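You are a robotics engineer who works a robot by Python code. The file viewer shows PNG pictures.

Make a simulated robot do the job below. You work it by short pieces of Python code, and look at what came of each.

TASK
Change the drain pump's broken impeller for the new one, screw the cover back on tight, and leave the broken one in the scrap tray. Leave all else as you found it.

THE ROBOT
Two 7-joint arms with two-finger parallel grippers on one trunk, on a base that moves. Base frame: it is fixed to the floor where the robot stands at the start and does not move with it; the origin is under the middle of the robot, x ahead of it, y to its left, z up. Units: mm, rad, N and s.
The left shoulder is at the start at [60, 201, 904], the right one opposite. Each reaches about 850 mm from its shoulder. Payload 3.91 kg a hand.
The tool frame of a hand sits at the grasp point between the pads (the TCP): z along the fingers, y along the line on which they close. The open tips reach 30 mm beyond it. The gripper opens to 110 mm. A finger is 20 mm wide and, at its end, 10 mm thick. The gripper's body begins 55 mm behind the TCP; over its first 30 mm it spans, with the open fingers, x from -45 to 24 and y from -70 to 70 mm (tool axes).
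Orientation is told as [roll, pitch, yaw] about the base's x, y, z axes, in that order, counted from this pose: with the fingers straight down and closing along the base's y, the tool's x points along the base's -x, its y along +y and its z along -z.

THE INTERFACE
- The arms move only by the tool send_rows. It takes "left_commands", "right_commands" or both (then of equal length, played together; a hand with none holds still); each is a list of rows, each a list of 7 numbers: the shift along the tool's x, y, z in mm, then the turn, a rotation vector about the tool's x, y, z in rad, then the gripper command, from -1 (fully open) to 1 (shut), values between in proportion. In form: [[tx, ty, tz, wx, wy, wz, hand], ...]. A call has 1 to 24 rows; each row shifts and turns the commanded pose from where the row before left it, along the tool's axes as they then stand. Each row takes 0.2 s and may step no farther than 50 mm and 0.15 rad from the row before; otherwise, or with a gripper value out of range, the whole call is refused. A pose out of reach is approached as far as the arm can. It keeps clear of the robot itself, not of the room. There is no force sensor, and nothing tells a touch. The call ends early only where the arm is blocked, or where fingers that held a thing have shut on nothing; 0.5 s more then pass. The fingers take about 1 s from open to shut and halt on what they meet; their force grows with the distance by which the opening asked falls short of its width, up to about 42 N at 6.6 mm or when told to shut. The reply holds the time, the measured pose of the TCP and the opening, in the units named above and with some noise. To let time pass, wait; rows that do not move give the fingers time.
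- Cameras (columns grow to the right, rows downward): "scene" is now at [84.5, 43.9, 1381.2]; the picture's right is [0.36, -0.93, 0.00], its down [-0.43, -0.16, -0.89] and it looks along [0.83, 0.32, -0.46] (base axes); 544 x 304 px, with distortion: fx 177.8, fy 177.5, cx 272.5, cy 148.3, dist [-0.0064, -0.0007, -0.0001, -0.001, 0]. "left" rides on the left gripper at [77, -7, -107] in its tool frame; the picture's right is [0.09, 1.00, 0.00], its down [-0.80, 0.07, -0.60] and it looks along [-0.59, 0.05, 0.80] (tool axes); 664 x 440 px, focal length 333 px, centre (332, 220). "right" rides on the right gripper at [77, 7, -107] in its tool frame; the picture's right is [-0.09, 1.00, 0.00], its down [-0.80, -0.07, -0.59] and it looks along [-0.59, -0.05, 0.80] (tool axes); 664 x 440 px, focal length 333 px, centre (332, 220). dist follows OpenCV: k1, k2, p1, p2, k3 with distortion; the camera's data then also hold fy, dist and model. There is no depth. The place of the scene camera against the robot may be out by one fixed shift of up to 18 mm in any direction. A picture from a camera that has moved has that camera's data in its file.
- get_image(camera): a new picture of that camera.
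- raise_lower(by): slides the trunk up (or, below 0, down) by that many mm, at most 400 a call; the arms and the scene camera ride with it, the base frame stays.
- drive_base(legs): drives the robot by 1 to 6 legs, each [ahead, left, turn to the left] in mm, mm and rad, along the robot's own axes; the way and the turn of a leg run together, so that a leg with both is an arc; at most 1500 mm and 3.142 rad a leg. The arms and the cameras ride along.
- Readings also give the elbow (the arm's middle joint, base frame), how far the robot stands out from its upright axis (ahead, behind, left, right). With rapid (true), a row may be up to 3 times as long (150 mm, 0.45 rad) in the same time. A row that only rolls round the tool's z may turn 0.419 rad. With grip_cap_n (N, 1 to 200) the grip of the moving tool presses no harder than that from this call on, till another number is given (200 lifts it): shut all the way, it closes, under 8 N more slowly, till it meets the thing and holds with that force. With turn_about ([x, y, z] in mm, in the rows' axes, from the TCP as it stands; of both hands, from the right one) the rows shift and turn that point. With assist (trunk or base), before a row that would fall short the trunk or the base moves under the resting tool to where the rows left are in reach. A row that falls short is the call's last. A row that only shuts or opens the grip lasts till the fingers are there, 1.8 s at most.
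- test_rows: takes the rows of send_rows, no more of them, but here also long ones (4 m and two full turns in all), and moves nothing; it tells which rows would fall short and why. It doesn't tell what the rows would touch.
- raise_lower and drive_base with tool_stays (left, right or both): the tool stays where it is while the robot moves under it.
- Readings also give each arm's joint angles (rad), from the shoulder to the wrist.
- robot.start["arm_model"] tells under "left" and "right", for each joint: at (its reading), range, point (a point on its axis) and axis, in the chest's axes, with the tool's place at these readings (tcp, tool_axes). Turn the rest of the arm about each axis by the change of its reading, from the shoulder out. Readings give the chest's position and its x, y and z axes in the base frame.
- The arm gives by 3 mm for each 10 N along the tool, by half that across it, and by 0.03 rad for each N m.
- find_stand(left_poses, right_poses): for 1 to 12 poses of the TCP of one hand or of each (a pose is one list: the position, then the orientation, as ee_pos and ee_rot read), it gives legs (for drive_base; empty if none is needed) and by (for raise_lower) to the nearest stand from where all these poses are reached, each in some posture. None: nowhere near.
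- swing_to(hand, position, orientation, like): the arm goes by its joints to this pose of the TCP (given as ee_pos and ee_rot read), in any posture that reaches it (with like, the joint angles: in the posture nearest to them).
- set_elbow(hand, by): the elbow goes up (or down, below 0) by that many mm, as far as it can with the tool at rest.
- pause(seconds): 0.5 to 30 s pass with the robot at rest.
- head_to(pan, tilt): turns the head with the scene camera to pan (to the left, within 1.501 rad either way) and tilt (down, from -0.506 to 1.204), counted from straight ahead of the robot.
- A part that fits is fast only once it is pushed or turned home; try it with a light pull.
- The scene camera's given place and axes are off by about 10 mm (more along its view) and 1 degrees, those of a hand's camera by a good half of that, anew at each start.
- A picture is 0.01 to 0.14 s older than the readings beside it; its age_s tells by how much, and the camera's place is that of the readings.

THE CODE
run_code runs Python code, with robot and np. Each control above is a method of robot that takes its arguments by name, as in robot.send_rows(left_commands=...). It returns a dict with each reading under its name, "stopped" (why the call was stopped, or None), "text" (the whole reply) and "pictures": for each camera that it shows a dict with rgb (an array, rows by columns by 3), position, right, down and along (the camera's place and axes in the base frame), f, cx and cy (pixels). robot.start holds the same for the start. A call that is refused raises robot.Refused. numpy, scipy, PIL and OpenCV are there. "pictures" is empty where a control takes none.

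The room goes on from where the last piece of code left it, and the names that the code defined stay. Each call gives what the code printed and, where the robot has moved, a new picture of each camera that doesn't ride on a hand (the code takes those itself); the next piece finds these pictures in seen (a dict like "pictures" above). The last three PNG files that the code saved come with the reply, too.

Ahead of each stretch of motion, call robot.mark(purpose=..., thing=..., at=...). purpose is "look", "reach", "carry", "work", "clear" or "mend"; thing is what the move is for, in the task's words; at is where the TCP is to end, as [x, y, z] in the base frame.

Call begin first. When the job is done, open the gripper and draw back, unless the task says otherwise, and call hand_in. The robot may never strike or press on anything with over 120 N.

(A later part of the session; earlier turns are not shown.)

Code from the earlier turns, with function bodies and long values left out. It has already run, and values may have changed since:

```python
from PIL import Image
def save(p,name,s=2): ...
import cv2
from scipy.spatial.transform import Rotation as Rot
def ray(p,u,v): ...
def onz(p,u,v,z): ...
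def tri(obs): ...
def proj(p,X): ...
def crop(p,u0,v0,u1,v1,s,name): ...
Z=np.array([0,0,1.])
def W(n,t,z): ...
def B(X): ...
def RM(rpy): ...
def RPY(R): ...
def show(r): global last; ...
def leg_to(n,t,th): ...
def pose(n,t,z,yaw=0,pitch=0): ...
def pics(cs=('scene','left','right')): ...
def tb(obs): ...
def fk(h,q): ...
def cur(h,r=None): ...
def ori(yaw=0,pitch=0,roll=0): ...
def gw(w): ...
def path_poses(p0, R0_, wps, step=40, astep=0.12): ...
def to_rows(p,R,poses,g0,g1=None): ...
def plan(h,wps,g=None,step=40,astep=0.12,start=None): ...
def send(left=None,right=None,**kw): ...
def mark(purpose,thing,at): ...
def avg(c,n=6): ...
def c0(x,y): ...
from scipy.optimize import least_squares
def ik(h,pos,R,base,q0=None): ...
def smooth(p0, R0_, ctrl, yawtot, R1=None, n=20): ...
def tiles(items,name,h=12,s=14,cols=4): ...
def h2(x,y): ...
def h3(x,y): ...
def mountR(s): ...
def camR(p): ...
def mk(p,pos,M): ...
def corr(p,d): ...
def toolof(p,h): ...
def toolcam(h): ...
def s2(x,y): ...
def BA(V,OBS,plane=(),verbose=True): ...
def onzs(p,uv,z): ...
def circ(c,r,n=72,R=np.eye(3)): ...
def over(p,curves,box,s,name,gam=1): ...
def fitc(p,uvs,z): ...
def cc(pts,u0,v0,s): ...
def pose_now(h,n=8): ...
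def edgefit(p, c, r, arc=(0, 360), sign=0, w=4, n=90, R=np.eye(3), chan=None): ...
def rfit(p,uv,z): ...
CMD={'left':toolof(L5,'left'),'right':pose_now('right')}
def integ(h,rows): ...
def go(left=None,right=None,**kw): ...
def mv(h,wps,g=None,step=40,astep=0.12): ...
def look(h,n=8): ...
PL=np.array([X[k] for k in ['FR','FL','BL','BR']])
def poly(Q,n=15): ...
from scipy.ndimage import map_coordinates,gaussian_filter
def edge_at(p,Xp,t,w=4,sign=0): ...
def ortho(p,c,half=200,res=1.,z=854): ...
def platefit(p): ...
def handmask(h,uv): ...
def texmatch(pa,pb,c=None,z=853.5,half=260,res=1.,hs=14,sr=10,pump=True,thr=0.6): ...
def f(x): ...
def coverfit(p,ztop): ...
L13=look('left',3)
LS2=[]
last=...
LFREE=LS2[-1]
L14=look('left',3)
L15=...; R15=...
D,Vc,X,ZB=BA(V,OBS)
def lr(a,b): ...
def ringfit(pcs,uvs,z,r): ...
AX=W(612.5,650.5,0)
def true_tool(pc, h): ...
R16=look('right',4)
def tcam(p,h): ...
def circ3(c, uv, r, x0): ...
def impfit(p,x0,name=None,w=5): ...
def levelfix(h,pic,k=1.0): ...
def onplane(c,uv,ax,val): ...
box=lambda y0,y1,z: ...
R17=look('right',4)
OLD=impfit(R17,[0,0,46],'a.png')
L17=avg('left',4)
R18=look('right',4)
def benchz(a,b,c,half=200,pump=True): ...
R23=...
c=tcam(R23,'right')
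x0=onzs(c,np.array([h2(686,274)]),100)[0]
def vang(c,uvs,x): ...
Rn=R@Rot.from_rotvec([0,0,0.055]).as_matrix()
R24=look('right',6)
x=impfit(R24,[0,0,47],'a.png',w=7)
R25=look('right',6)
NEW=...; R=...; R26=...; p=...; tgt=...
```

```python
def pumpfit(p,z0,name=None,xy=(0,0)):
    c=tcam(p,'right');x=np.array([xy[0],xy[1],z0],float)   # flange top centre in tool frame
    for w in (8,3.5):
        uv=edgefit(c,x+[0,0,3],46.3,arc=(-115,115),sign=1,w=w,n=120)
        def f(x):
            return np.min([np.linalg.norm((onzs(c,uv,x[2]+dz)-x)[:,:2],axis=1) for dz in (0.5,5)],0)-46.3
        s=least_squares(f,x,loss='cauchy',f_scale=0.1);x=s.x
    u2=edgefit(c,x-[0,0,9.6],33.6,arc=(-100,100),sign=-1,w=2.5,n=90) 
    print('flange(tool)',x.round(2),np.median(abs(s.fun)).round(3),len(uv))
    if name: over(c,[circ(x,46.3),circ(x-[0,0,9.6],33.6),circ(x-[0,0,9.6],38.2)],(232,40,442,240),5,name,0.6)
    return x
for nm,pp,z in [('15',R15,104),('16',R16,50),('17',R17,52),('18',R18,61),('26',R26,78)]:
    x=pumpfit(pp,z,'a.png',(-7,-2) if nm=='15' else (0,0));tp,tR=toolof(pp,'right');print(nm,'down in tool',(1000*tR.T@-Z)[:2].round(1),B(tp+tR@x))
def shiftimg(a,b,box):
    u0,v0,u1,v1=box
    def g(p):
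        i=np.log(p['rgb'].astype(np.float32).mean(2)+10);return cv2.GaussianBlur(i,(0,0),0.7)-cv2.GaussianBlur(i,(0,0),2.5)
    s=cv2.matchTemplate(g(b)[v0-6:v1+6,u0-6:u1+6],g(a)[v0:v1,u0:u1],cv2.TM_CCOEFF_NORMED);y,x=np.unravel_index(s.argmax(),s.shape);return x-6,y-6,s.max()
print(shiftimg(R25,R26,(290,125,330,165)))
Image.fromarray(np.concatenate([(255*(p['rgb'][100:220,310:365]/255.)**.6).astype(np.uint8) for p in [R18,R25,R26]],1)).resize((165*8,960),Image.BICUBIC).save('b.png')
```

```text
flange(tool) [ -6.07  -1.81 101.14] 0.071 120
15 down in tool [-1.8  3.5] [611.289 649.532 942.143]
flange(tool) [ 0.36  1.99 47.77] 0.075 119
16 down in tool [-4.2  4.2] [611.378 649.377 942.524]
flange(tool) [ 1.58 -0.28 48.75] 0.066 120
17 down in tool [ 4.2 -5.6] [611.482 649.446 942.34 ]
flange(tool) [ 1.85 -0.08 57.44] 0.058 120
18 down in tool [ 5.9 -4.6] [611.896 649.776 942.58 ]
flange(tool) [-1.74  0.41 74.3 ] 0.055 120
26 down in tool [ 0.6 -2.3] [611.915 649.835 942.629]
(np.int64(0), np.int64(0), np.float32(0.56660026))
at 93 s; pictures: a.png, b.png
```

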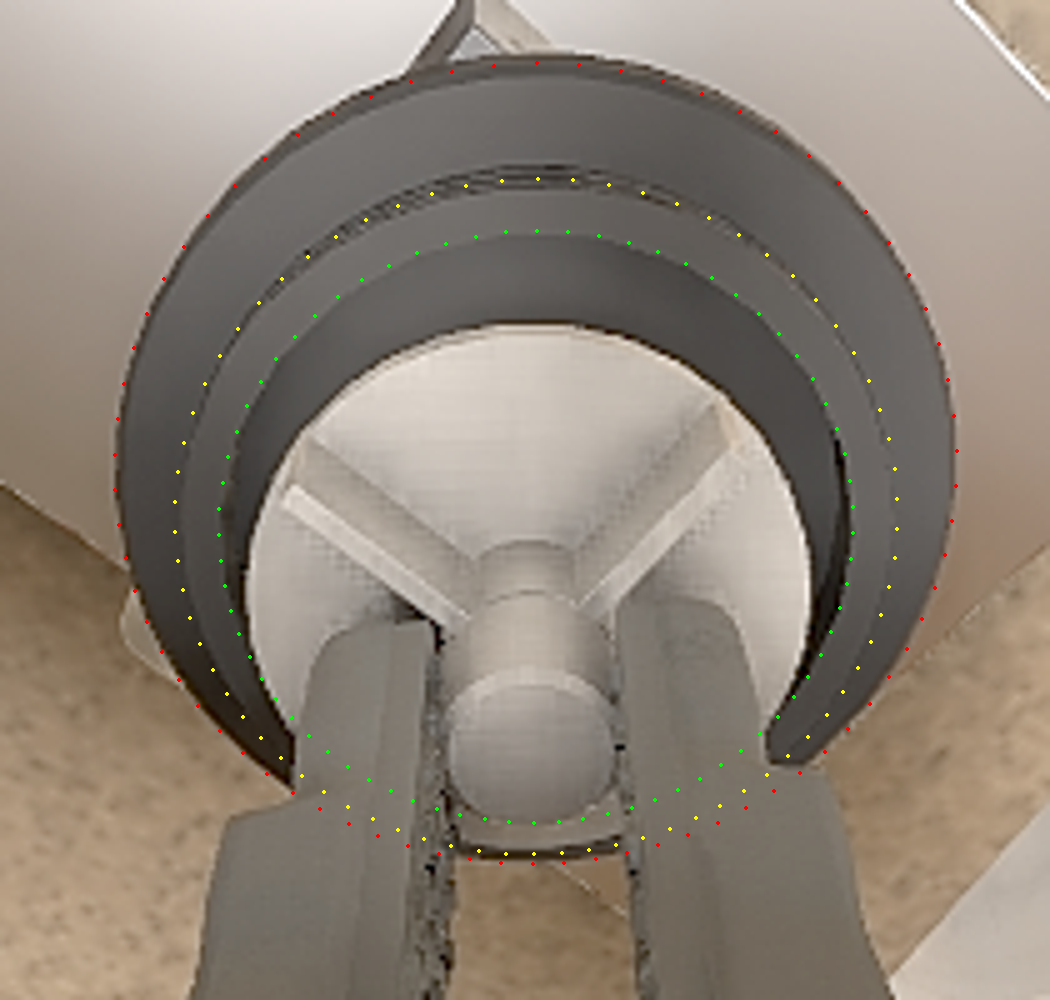

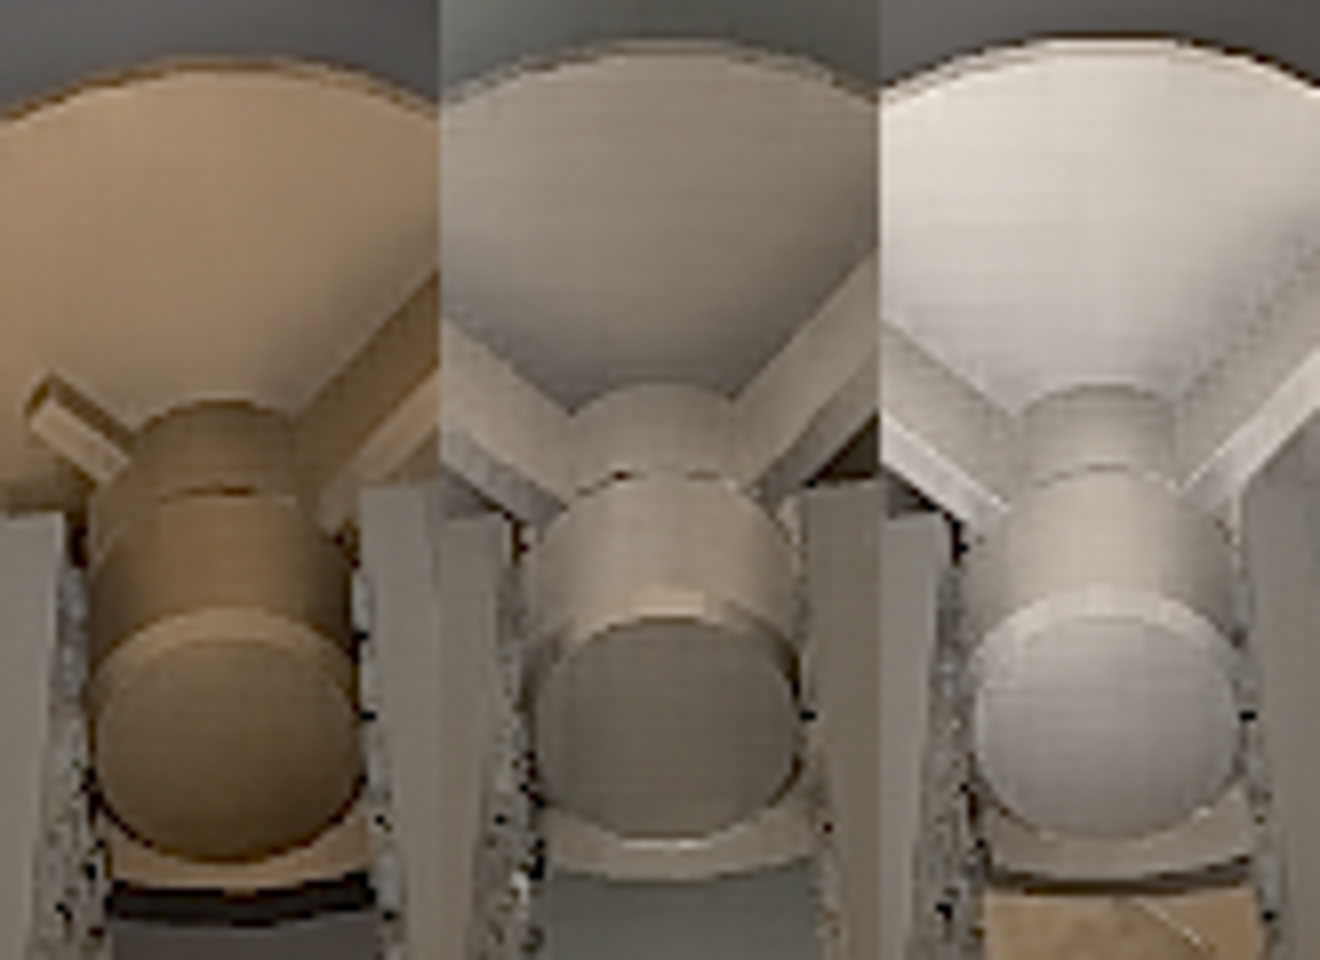

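```python
WANT=np.array([2.45,-0.25,49.1])
p,R=CMD['right'];mark('carry','new impeller',p+R@[-4.2,0.66,9.3])
go(right=[[-2.8,0.44,4.65,0,0,0,1],[-1.4,0.22,4.65,0,0,0,1]])
R27=look('right',6);x=pumpfit(R27,65,'a.png',(2,0));print('to go',x-WANT)
```

```text
stopped: None t 94.1 base [389.3, 390.8, 0.084] chest [391.8, 388.8, 1018.2]
left B [ 537.7  855.3 1049.4] rot [0.002, 0.0, -0.473] w 86.8 q [-1.14, 0.799, -1.347, 1.52, 0.433, 1.372, -0.737] elbow [ 301.  660. 1315.]
right B [ 616.2  651.2 1007.8] rot [0.003, 0.001, 0.18] w 14.4 q [0.246, 0.644, 0.998, 1.679, -0.799, 1.429, 0.876] elbow [ 582.  343. 1253.]
right meas [ 614.6   651.83 1006.47] rpy [0.004 0.    0.604] err [-0.99  0.41 -2.23] rot err mrad [2.9 2.1 3.7]
flange(tool) [ 3.32  0.26 64.67] 0.06 120
to go [ 0.867  0.511 15.567]
at 94 s; pictures: scene, a.png
```

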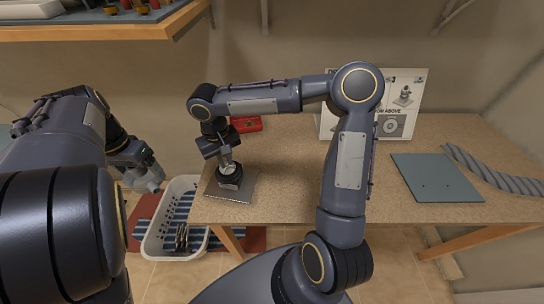

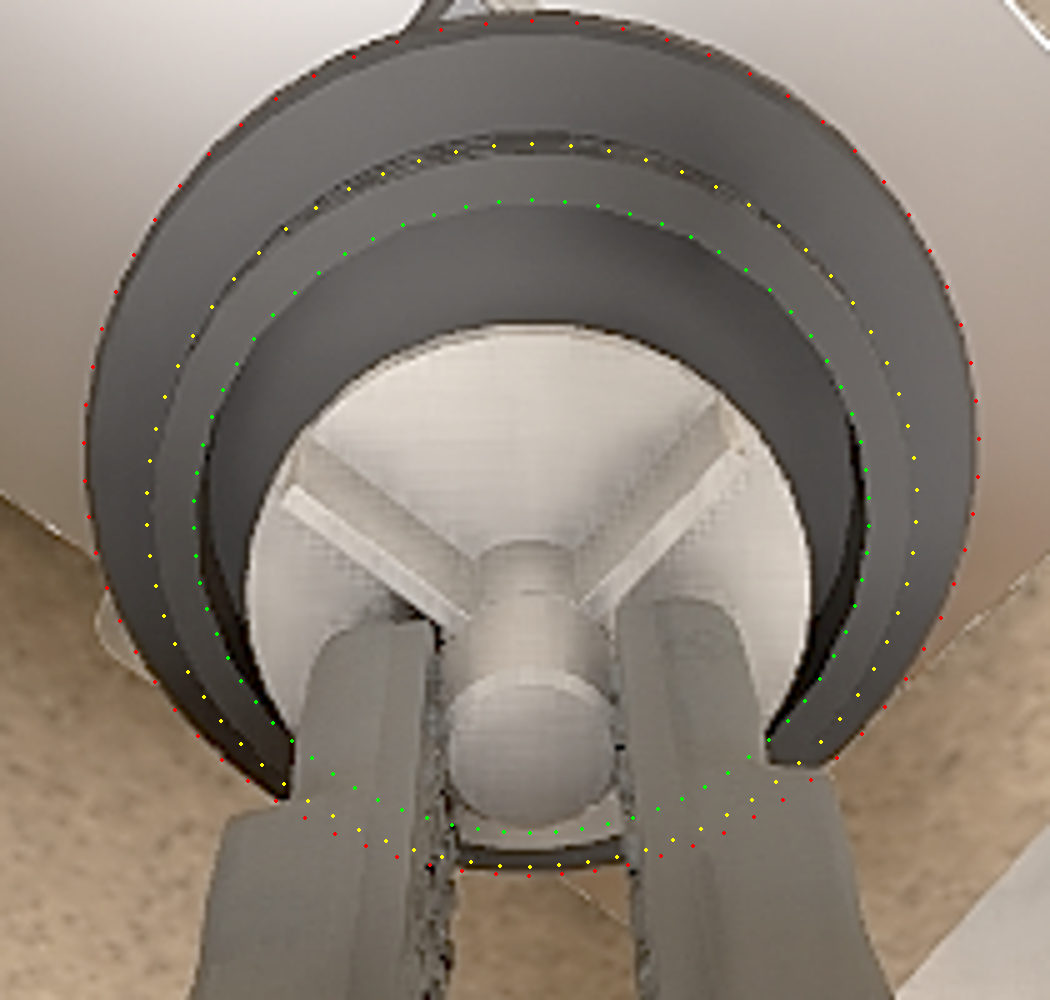

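```python
p,R=CMD['right'];mark('work','new impeller',p-8*Z)
go(right=[[0.6,0.4,2,0,0,0,1]]+[[0,0,2,0,0,0,1]]*3)
R28=look('right',6);x=pumpfit(R28,58,'a.png',(2,0));print('to go',x-WANT);impfit(R28,NEW)
```

```text
stopped: None t 95.1 base [389.3, 390.8, 0.084] chest [391.7, 388.7, 1018.2]
left B [ 537.7  855.3 1049.4] rot [0.002, 0.0, -0.473] w 86.8 q [-1.138, 0.799, -1.347, 1.52, 0.435, 1.372, -0.738] elbow [ 301.  660. 1315.]
right B [ 614.4  650.7 1000.5] rot [0.005, 0.001, 0.179] w 14.4 q [0.246, 0.651, 0.99, 1.693, -0.808, 1.412, 0.883] elbow [ 587.  341. 1252.]
right meas [ 613.67  651.62 1001.06] rpy [0.003 0.002 0.603] err [-1.2   0.21  0.36] rot err mrad [1.3 2.8 2.7]
flange(tool) [ 2.55 -0.28 57.45] 0.065 120
to go [ 0.097 -0.029  8.348]
disc(tool) [ 1.1  -0.25 45.77] 0.11 105 hub [ 1.11 -0.1  21.07] 7.9 0.21
at 95 s; pictures: scene, a.png
```

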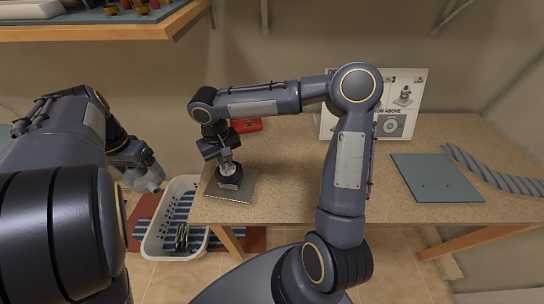

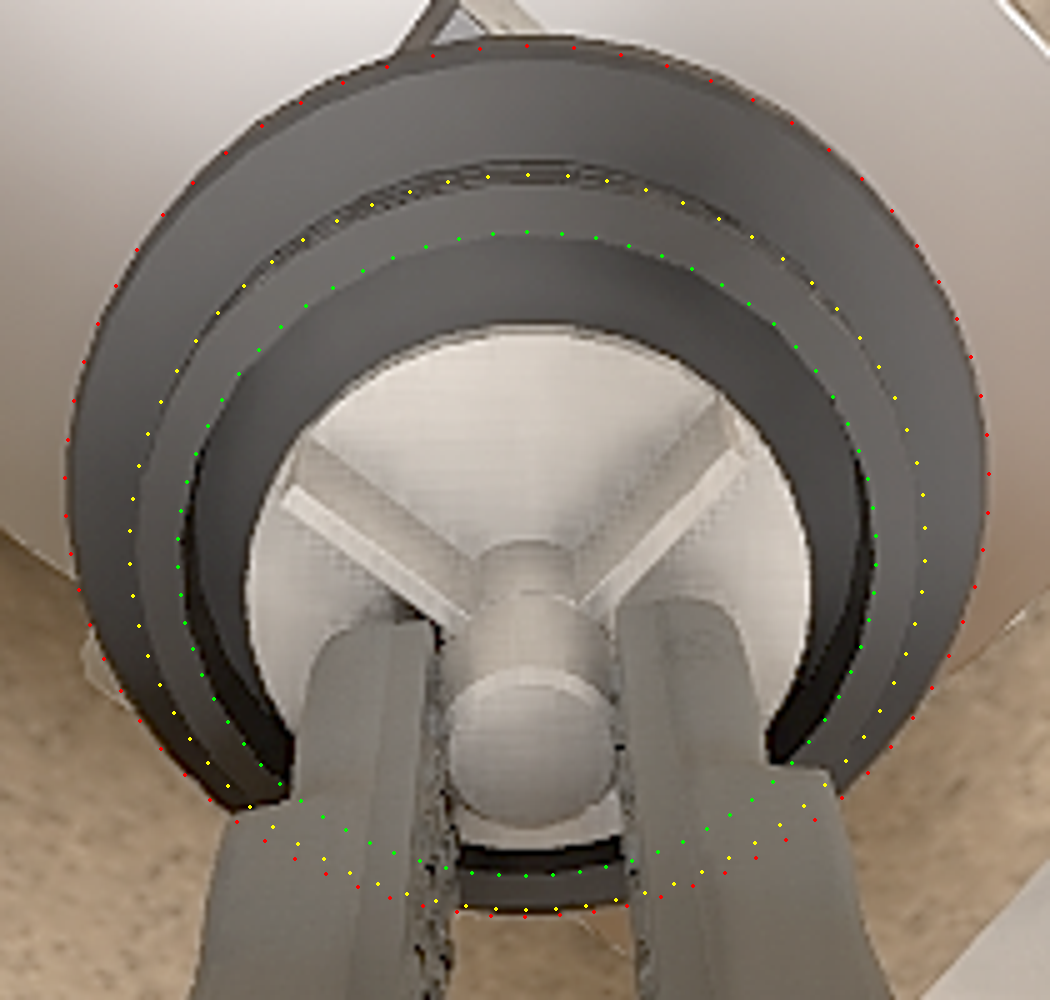

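```python
p,R=CMD['right'];mark('work','new impeller',p-8.5*Z)
go(right=[[0.1,0,2.3,0,0,0,1]]*4+[[0,0,1.5,0,0,0,1]]*3+[[0,0,0,0,0,0,1]])
R29=look('right',6);x=pumpfit(R29,49,'a.png',(2,0));print('to go',x-WANT);impfit(R29,NEW)
L29=avg('left',6)
Image.fromarray(np.concatenate([(255*(p['rgb'][140:270,0:150]/255.)**.6).astype(np.uint8) for p in [L17,L29]],1)).resize((1500,650),Image.BICUBIC).save('b.png')
```

```text
stopped: None t 96.8 base [389.3, 390.7, 0.084] chest [391.0, 388.8, 1018.1]
left B [ 537.5  854.9 1049.4] rot [0.002, 0.0, -0.473] w 86.8 q [-1.136, 0.801, -1.346, 1.518, 0.435, 1.372, -0.738] elbow [ 301.  659. 1318.]
right B [613.9 651.6 990.7] rot [-0.001, 0.001, 0.18] w 14.4 q [0.243, 0.663, 0.976, 1.705, -0.819, 1.395, 0.89] elbow [ 589.  345. 1253.]
right meas [613.2  650.8  991.61] rpy [0.001 0.002 0.604] err [-1.34 -0.38  4.61] rot err mrad [-0.9  2.4  3.7]
flange(tool) [ 2.21 -0.23 49.44] 0.072 120
to go [-0.24   0.025  0.335]
disc(tool) [ 0.97 -0.29 46.04] 0.09 106 hub [ 0.89 -0.03 21.34] 7.83 0.35
at 97 s; pictures: scene, a.png, b.png
```

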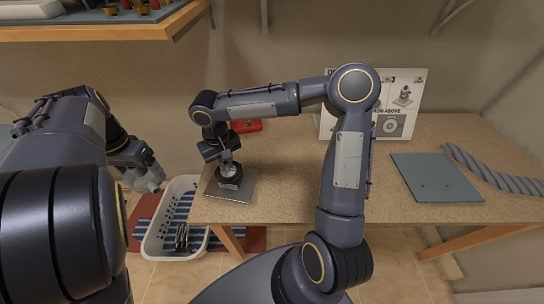

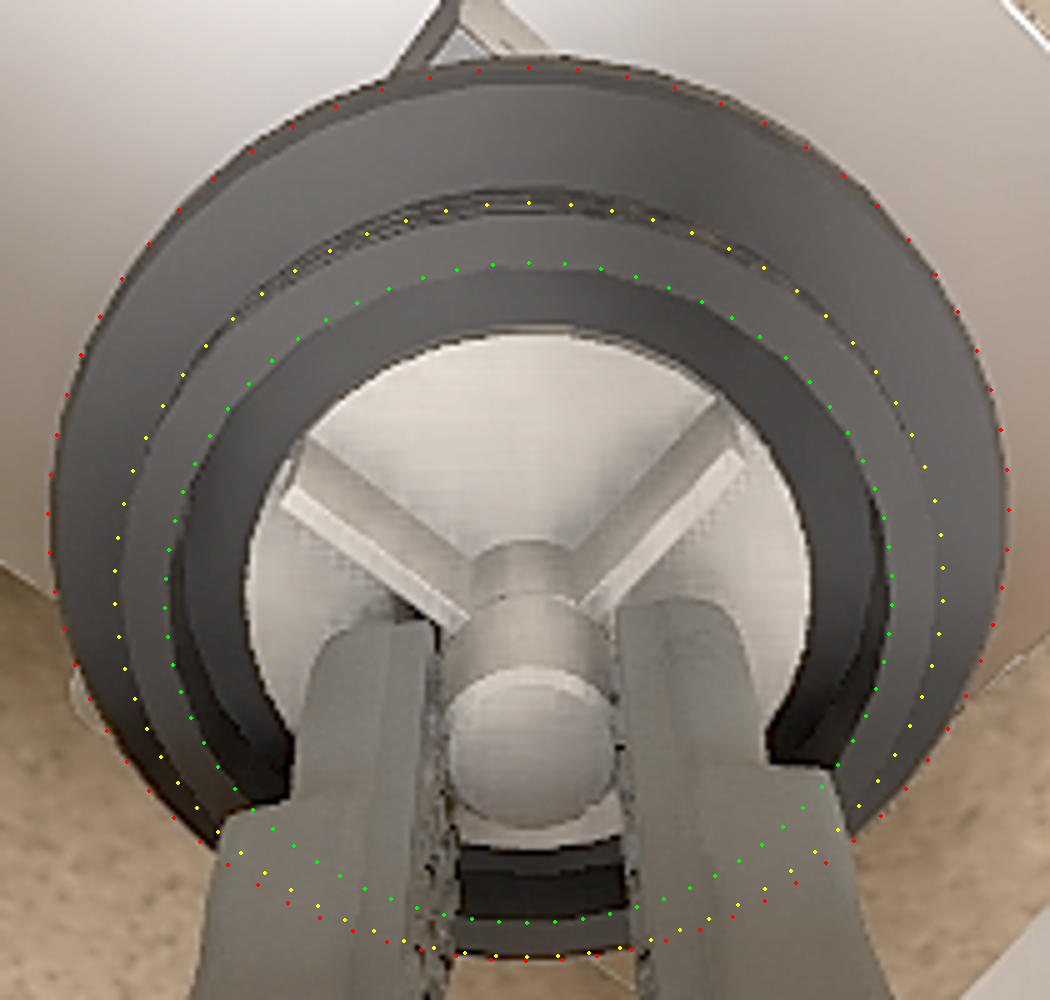

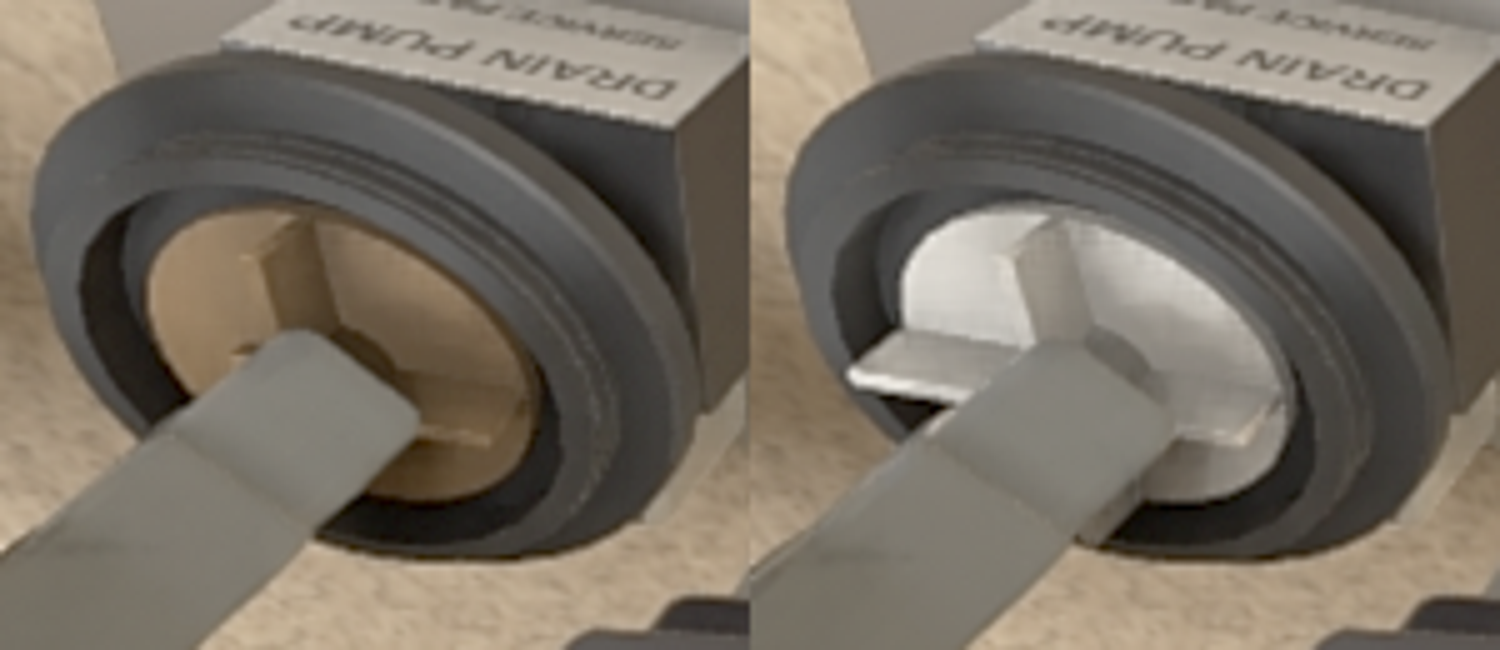

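```python
print(B(CMD['right'][0]))
mark('work','new impeller',CMD['right'][0]+5*Z)
go(right=[[0,0,1.2,0,0,0,1]]*2+[[0,0,0,0,0,0,1]])
R30=look('right',6);x=pumpfit(R30,49,None,(2,0));d=impfit(R30,NEW);print('pressed gap',x[2]-d[2])
dz=995.2-CMD['right'][0][2]
go(right=[[0,0,-dz*k,0,0,0,1] for k in (0.35,0.3,0.2,0.1,0.05)])
R31=look('right',6);x=pumpfit(R31,49,'a.png',(2,0));d=impfit(R31,NEW);print('pulled gap',x[2]-d[2])
```

```text
[614.543 651.182 987.   ]
stopped: None t 97.5 base [389.3, 390.7, 0.084] chest [390.6, 388.7, 1018.1]
left B [ 537.4  854.8 1049.4] rot [0.002, 0.0, -0.473] w 86.8 q [-1.134, 0.801, -1.344, 1.518, 0.435, 1.372, -0.738] elbow [ 301.  661. 1315.]
right B [613.9 651.7 990.6] rot [-0.002, 0.001, 0.18] w 14.4 q [0.239, 0.665, 0.974, 1.702, -0.82, 1.396, 0.89] elbow [ 591.  348. 1252.]
right meas [612.47 650.36 992.52] rpy [-0.002  0.002  0.603] err [-2.07 -0.82  7.92] rot err mrad [-2.7  1.1  2.9]
flange(tool) [ 2.22 -0.2  49.37] 0.074 120
disc(tool) [ 0.98 -0.26 46.02] 0.08 102 hub [ 0.87 -0.26 21.32] 8.0 0.13
pressed gap 3.346511257221792
stopped: None t 98.6 base [389.3, 390.8, 0.084] chest [392.6, 388.1, 1018.6]
left B [ 537.8  855.2 1049.6] rot [0.002, 0.0, -0.473] w 86.8 q [-1.14, 0.799, -1.347, 1.518, 0.433, 1.372, -0.737] elbow [ 300.  662. 1316.]
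right B [614.  651.7 990.6] rot [0.0, 0.003, 0.178] w 14.4 q [0.25, 0.668, 0.991, 1.707, -0.826, 1.403, 0.897] elbow [ 590.  344. 1249.]
right meas [612.59 650.35 992.46] rpy [-0.001  0.003  0.603] err [-1.96 -0.83 -2.74] rot err mrad [-2.6  2.1  2.8]
flange(tool) [ 2.22 -0.13 49.27] 0.077 120
disc(tool) [ 1.01 -0.22 45.95] 0.06 105 hub [ 0.95 -0.27 21.25] 7.97 0.19
pulled gap 3.3252119026807136
at 99 s; pictures: scene, a.png
```

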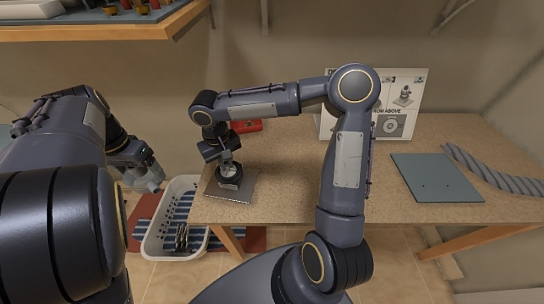

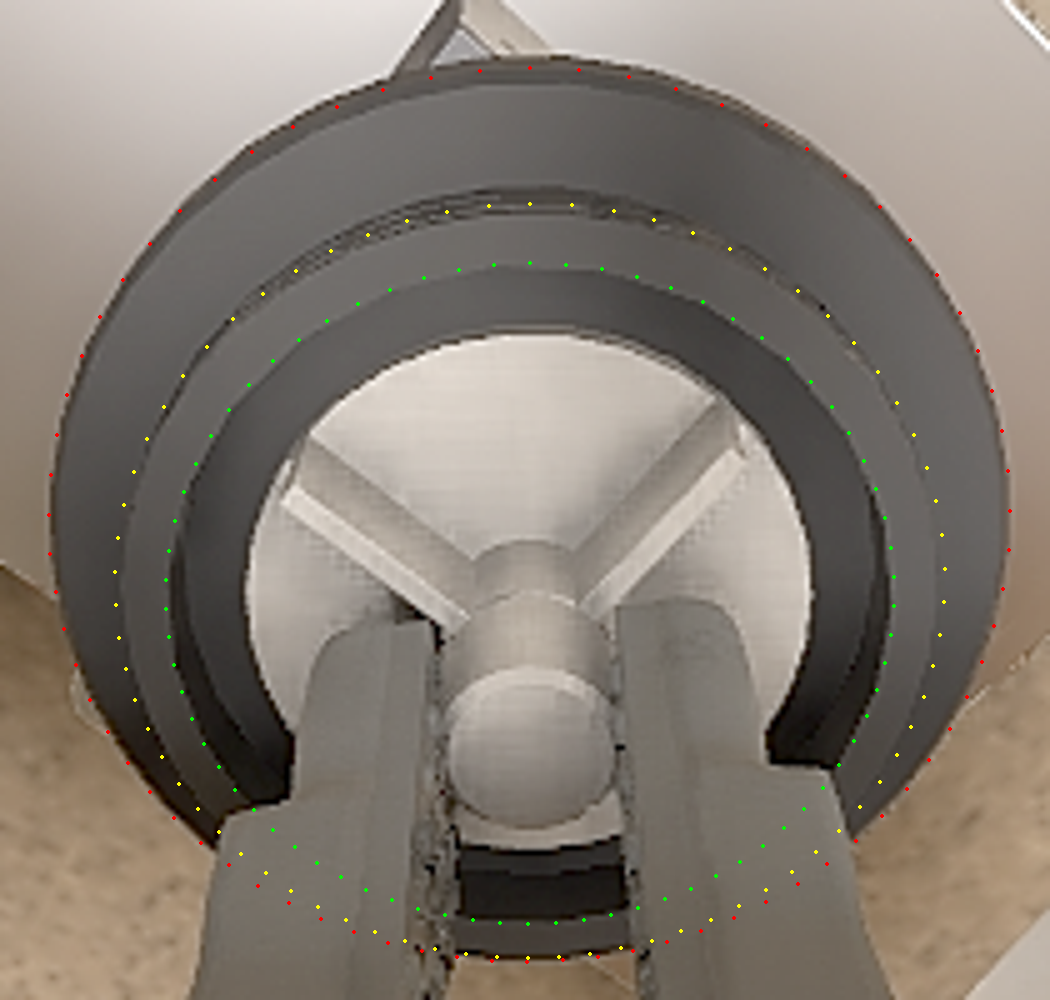

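```python
p,R=CMD['right'];tgt=W(625,425,1010)
pre=[[0,0,1.8,0,0,0,1],[0,0,0,0,0,0,gw(60)]]
p1=p+R@[0,0,1.8]
ps=path_poses(p1,R,[(p1+22*Z,R)],40)+smooth(p1+22*Z,R,[W(615,600,1045),tgt],1.0,ori(1.6,-0.8),10)
rows=pre+to_rows(p1,R,ps,gw(60));
for w in rows[3:]:w[6]=-1.
t=robot.test_rows(right_commands=rows)['text'];print(t,ik('right',tgt,ori(1.6,-0.8),(194,516,0.509,1019)))
if 'every row' in t:
    mark('clear','new impeller',tgt);go(right=rows)
    R32=look('right',6);L32=avg('left',6);save(R32,'a.png')
    Image.fromarray(np.concatenate([(255*(p['rgb'][140:270,0:150]/255.)**.6).astype(np.uint8) for p in [L15,L32]],1)).resize((1500,650),Image.BICUBIC).save('b.png')
```

```text
every row is in reach (array([ 1.557,  1.454,  2.295,  2.087, -0.999,  1.605, -0.419]), np.float64(0.013655259858891622), array([508.147,  83.533, 941.06 ]))
stopped: None t 102.4 base [389.3, 390.8, 0.084] chest [390.1, 387.9, 1018.7]
left B [ 537.8  855.3 1049.4] rot [0.002, 0.0, -0.473] w 86.8 q [-1.134, 0.799, -1.346, 1.517, 0.435, 1.372, -0.738] elbow [ 299.  661. 1312.]
right B [ 624.2  425.7 1010.2] rot [0.003, -0.799, 1.176] w 110.0 q [1.806, 1.11, 2.089, 2.094, -0.728, 1.26, -0.705] elbow [ 443.   48. 1060.]
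right meas [ 626.67  426.3  1010.29] rpy [ 0.002 -0.797  1.6  ] err [1.67 1.3  0.29] rot err mrad [-3.1  1.5  1.7]
at 102 s; pictures: scene, a.png, b.png
```

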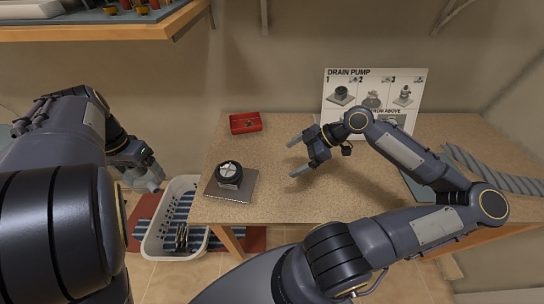

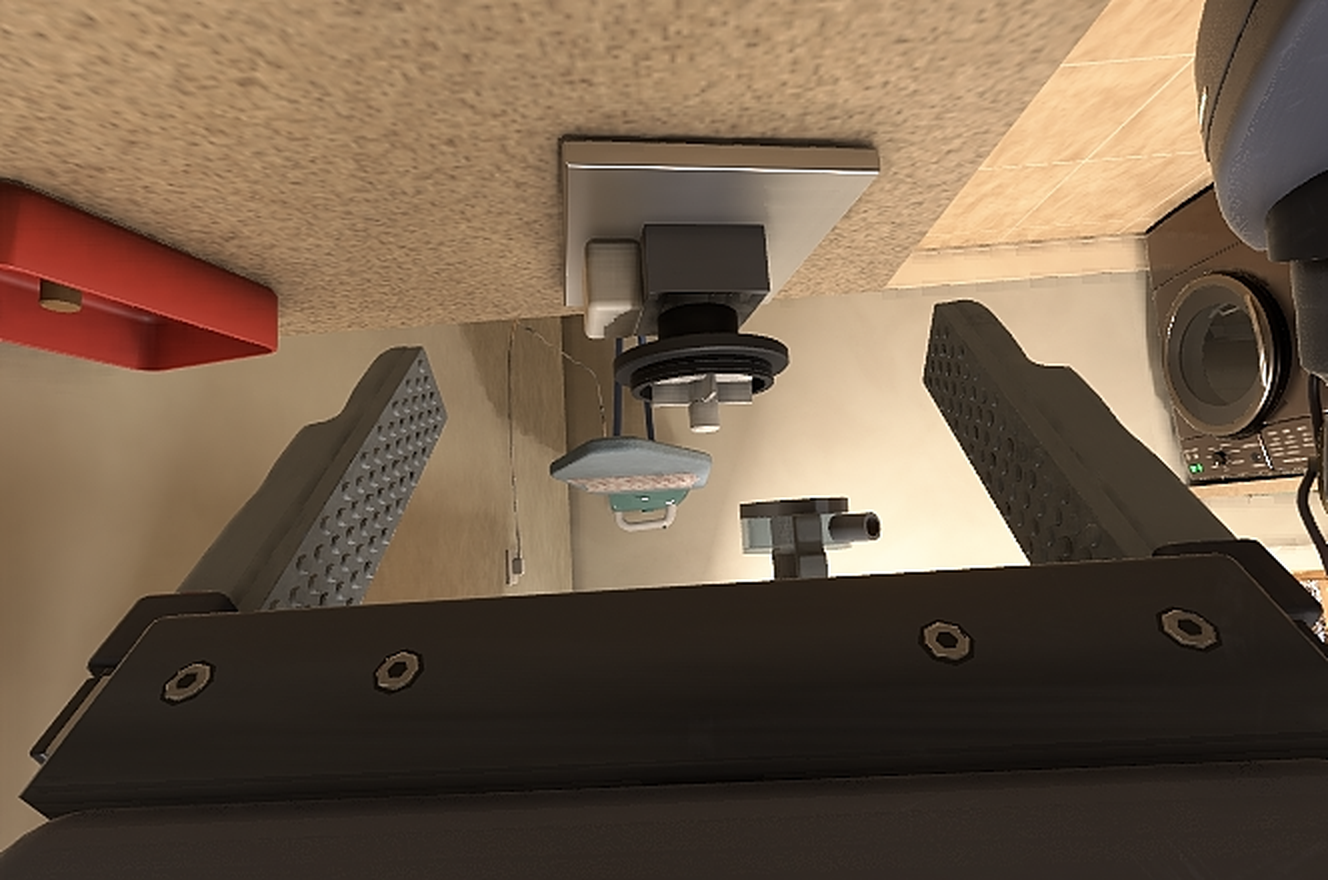

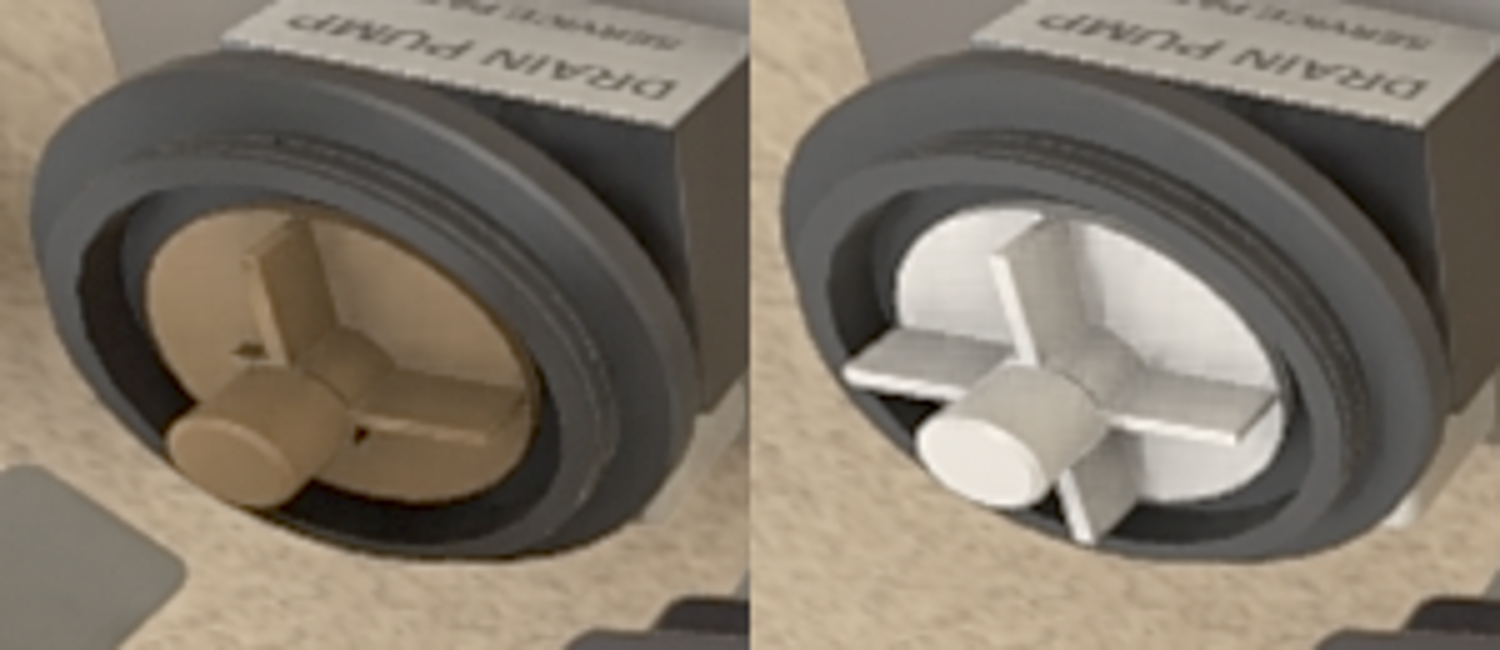

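```python
p,R=CMD['left'];ax=W(613.8,649.9,0);tgt=ax+1003*Z
ps=smooth(p,R,[W(590,720,1050),W(613.8,655,1054),ax+1038*Z],0.6,ori(0.55),11)
ps+=path_poses(*ps[-1],[(tgt,ori(0.55))],12)
rows=to_rows(p,R,ps,1);print([B(a).round(0).tolist() for a,b in ps])
t=robot.test_rows(left_commands=rows)['text'];print(t)
def flangeL(p,z0,name=None):
    c=tcam(p,'left');x=np.array([0,0,z0],float)
    for w in (5,3):
        uv=edgefit(c,x+[0,0,3],46.3,arc=(-30,60),sign=1,w=w,n=80)
        def f(y):
            return np.min([np.linalg.norm((onzs(c,uv,z0+dz))[:,:2]-y,axis=1) for dz in (0.5,5)],0)-46.3
        s=least_squares(f,x[:2],loss='cauchy',f_scale=0.1);x[:2]=s.x
    print('flange(tool)',x.round(2),np.median(abs(s.fun)).round(3),len(uv));return x
if 'every row' in t:
    mark('carry','drain pump cover',tgt);go(left=rows)
    L33=look('left',6);R33=avg('right',6)
    for pp in [L13,LS2[0],LFREE,L14,L33]: flangeL(pp,toolof(pp,'left')[0][2]-941.5)
    Image.fromarray(np.concatenate([p['rgb'][30:290,220:460] for p in [LFREE,L33]],1)).resize((1440,780),Image.BICUBIC).save('a.png')
    def side(ps,name): Image.fromarray(np.concatenate([(255*(p['rgb'][100:280,280:430][::-1,::-1]/255.)**.6).astype(np.uint8) for p in ps],1)).resize((750*len(ps),900),Image.BICUBIC).save(name)
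    side([R33],'b.png')
```

```text
[[553.0, 820.0, 1050.0], [565.0, 788.0, 1050.0], [575.0, 760.0, 1050.0], [584.0, 735.0, 1050.0], [592.0, 713.0, 1050.0], [599.0, 695.0, 1050.0], [604.0, 680.0, 1049.0], [608.0, 668.0, 1047.0], [611.0, 659.0, 1045.0], [613.0, 653.0, 1042.0], [614.0, 650.0, 1038.0], [614.0, 650.0, 1026.0], [614.0, 650.0, 1015.0], [614.0, 650.0, 1003.0]]
every row is in reach
stopped: None t 105.7 base [389.3, 390.8, 0.084] chest [391.9, 387.6, 1018.7]
left B [ 611.7  648.5 1001.9] rot [-0.004, 0.001, 0.128] w 86.8 q [-1.377, 1.176, -1.312, 1.379, 0.784, 1.449, 0.178] elbow [ 318.  539. 1246.]
right B [ 624.4  425.3 1010.5] rot [0.003, -0.801, 1.178] w 110.0 q [1.805, 1.112, 2.089, 2.094, -0.728, 1.26, -0.705] elbow [ 443.   48. 1060.]
left meas [ 613.28  647.01 1001.85] rpy [-0.002  0.001  0.552] err [-0.52 -2.89 -1.15] rot err mrad [-1.6 -0.4  2.3]
flange(tool) [-0.22  0.8  49.26] 0.332 80
flange(tool) [ 1.08 -0.47 50.34] 0.081 80
flange(tool) [-1.99  0.46 54.75] 0.072 80
flange(tool) [ -2.55   0.37 105.91] 0.064 80
flange(tool) [-1.33  1.47 60.35] 0.07 80
at 106 s; pictures: scene, a.png, b.png
```

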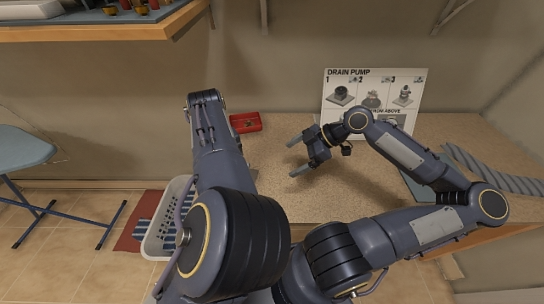

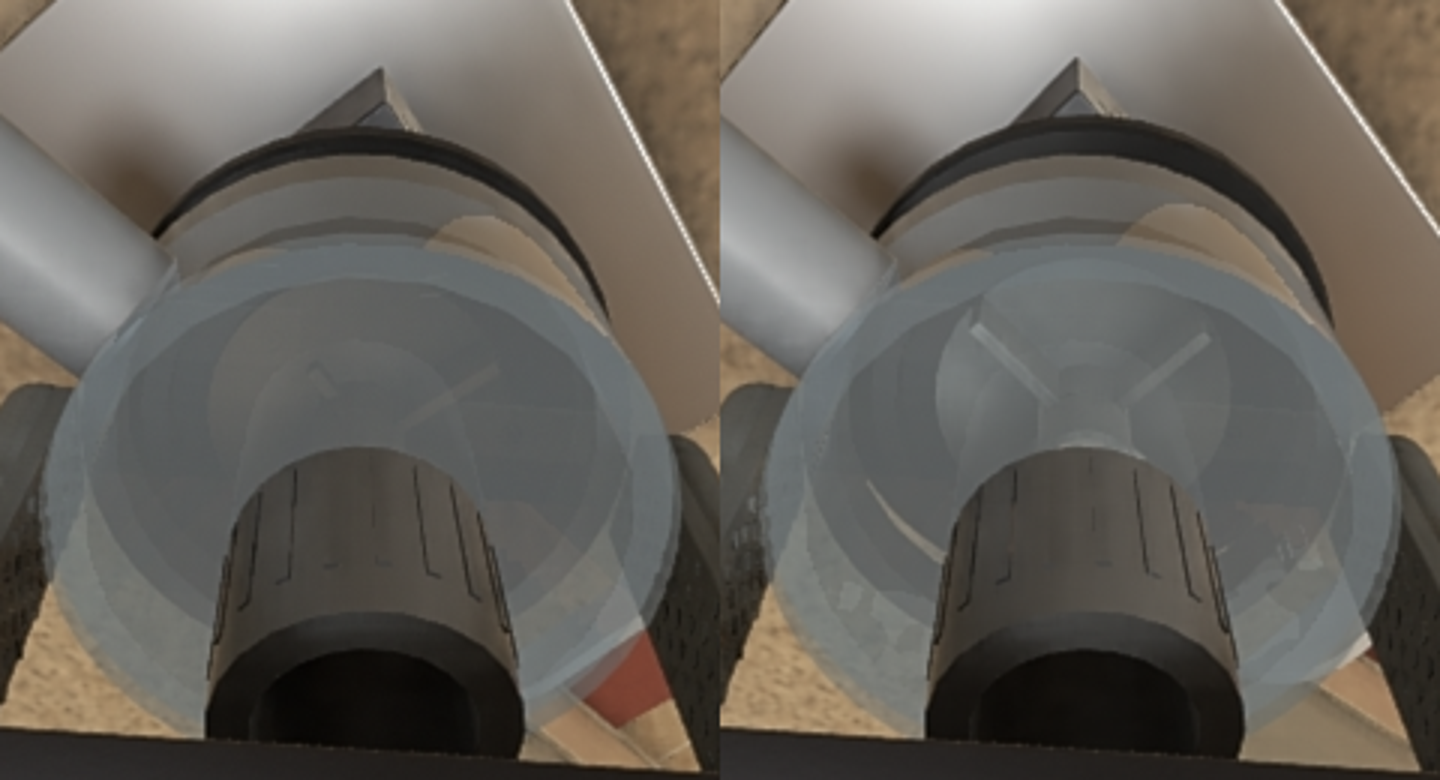

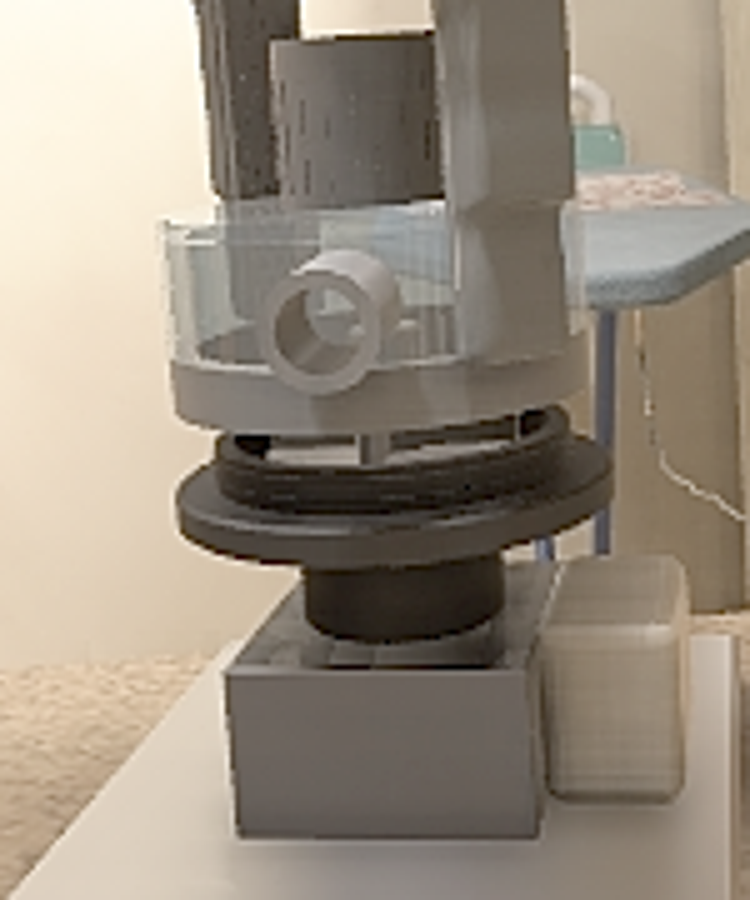

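```python
p,R=CMD['left'];mark('carry','drain pump cover',p+R@[-2.1,1.7,9])
go(left=[[-1.4,1.1,3,0,0,0,1],[-0.7,0.6,3,0,0,0,1]])
L34=look('left',6);x=flangeL(L34,54.4);e=x[:2]-[1.0,-0.4];print(e)
if np.linalg.norm(e)<1.6:
    go(left=[[0.6*e[0],0.6*e[1],1.5,0,0,0,1],[0,0,2,0,0,0,1],[0,0,2,0,0,0,1]])
    L35=look('left',6);x=flangeL(L35,51)
R35=avg('right',6);side([R33,R35],'b.png')
```

```text
stopped: None t 106.4 base [389.3, 390.8, 0.084] chest [392.0, 387.6, 1018.7]
left B [613.  651.  995.8] rot [-0.004, 0.002, 0.128] w 86.8 q [-1.367, 1.182, -1.304, 1.386, 0.785, 1.435, 0.171] elbow [ 324.  539. 1244.]
right B [ 624.5  425.3 1010.4] rot [0.003, -0.801, 1.178] w 110.0 q [1.805, 1.112, 2.089, 2.094, -0.728, 1.26, -0.705] elbow [ 443.   48. 1060.]
left meas [613.75 651.58 996.  ] rpy [-0.003  0.002  0.552] err [-0.95 -0.87 -1.  ] rot err mrad [-3.5  0.6  2.4]
flange(tool) [ 1.5  -0.34 54.4 ] 0.05 80
[0.501 0.062]
stopped: None t 107.2 base [389.3, 390.8, 0.084] chest [391.8, 387.5, 1018.8]
left B [612.1 651.2 993.3] rot [0.001, 0.0, 0.125] w 86.8 q [-1.37, 1.187, -1.3, 1.393, 0.785, 1.426, 0.171] elbow [ 324.  533. 1243.]
right B [ 624.3  425.2 1010.5] rot [0.003, -0.801, 1.178] w 110.0 q [1.805, 1.112, 2.089, 2.094, -0.728, 1.26, -0.705] elbow [ 443.   48. 1060.]
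left meas [612.62 650.41 992.84] rpy [0.001 0.001 0.553] err [-1.81 -1.91  1.34] rot err mrad [0.4 1.3 3.5]
flange(tool) [ 0.91 -0.37 51.  ] 0.066 80
at 107 s; pictures: scene, b.png
```

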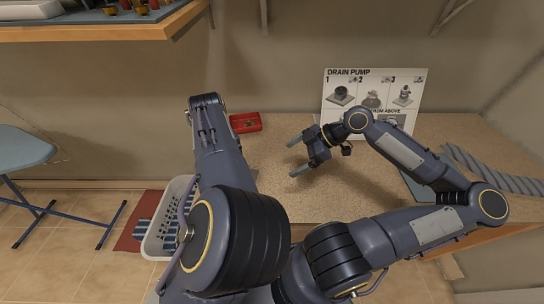

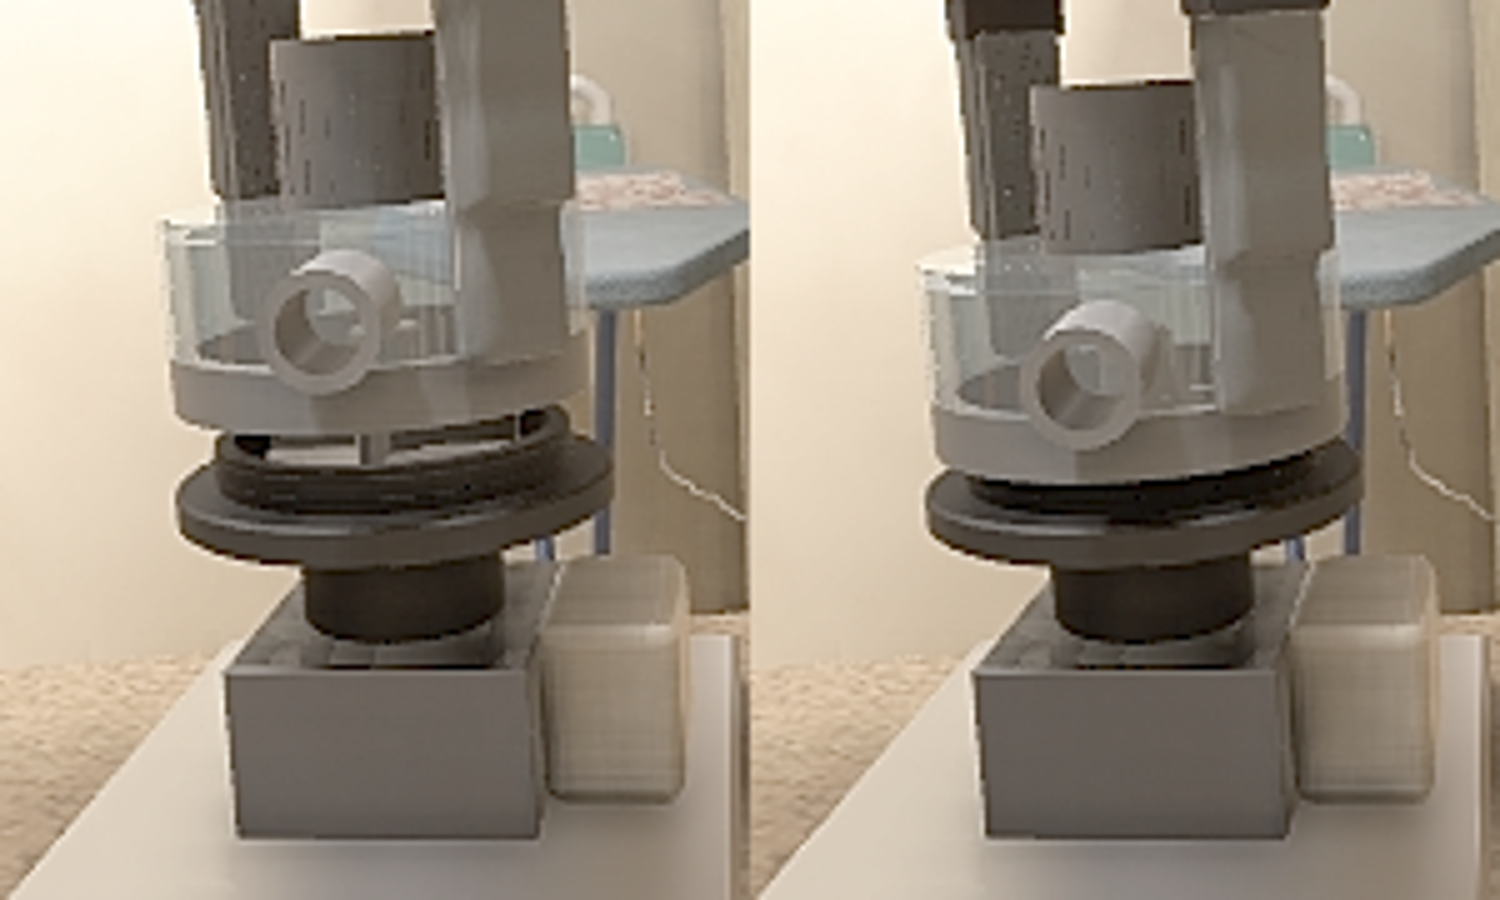

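```python
def screw(a,n,extra=0): return [[0,0,(a*0.637+extra)/n,0,0,a/n,1] for i in range(n)]
p,R=CMD['left'];rows=screw(0.4,3,0.3)+screw(2.9,11)
d=R.T@W(-0.3,-0.6,0);rows[0][0]+=float(d[0]);rows[0][1]+=float(d[1])
t=robot.test_rows(left_commands=rows)['text'];print(t)
def skirt(p):
    # height of the cover's lower edge, from the side view
    pc=corr(p,D['right']);img=p['rgb'].astype(float).mean(2);o=[]
    for a in (-1.9,-1.55,-1.2):
        zs=np.arange(925,960,0.1);Q=AX+44.2*W(np.cos(a),np.sin(a),0)+np.outer(zs,Z);uv=proj(pc,Q)
        g=gaussian_filter(map_coordinates(img,[uv[:,1],uv[:,0]],order=1),5,order=1);g[zs<937]=0;o.append(zs[g.argmax()])
    return np.round(o,1)
if 'every row' in t:
    mark('work','drain pump cover',p-2*Z);go(left=rows);ON=3.3
    L36=look('left',4);R36=avg('right',6);side([R35,R36],'b.png');print(skirt(R35),skirt(R36))
    over(corr(L36,D['left']),[poly(PL)],(132,0,532,300),3,'a.png')
```

```text
every row is in reach
stopped: None t 110.4 base [389.3, 390.8, 0.084] chest [391.9, 386.8, 1017.2]
left B [611.2 649.6 991.1] rot [0.003, -0.001, 3.11] w 86.8 q [-1.066, 0.836, -0.564, 1.398, 0.136, 1.206, -2.697] elbow [ 315.  662. 1307.]
right B [ 623.9  425.3 1010.7] rot [0.001, -0.801, 1.178] w 110.0 q [1.805, 1.112, 2.089, 2.093, -0.728, 1.26, -0.707] elbow [ 441.   47. 1057.]
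left meas [611.96 650.17 991.21] rpy [ 0.003 -0.001  3.535] err [-2.16 -1.55  2.11] rot err mrad [-3.4 -0.2  1.8]
[951.  951.3 951. ] [949.2 948.8 948.9]
at 110 s; pictures: scene, b.png, a.png
```

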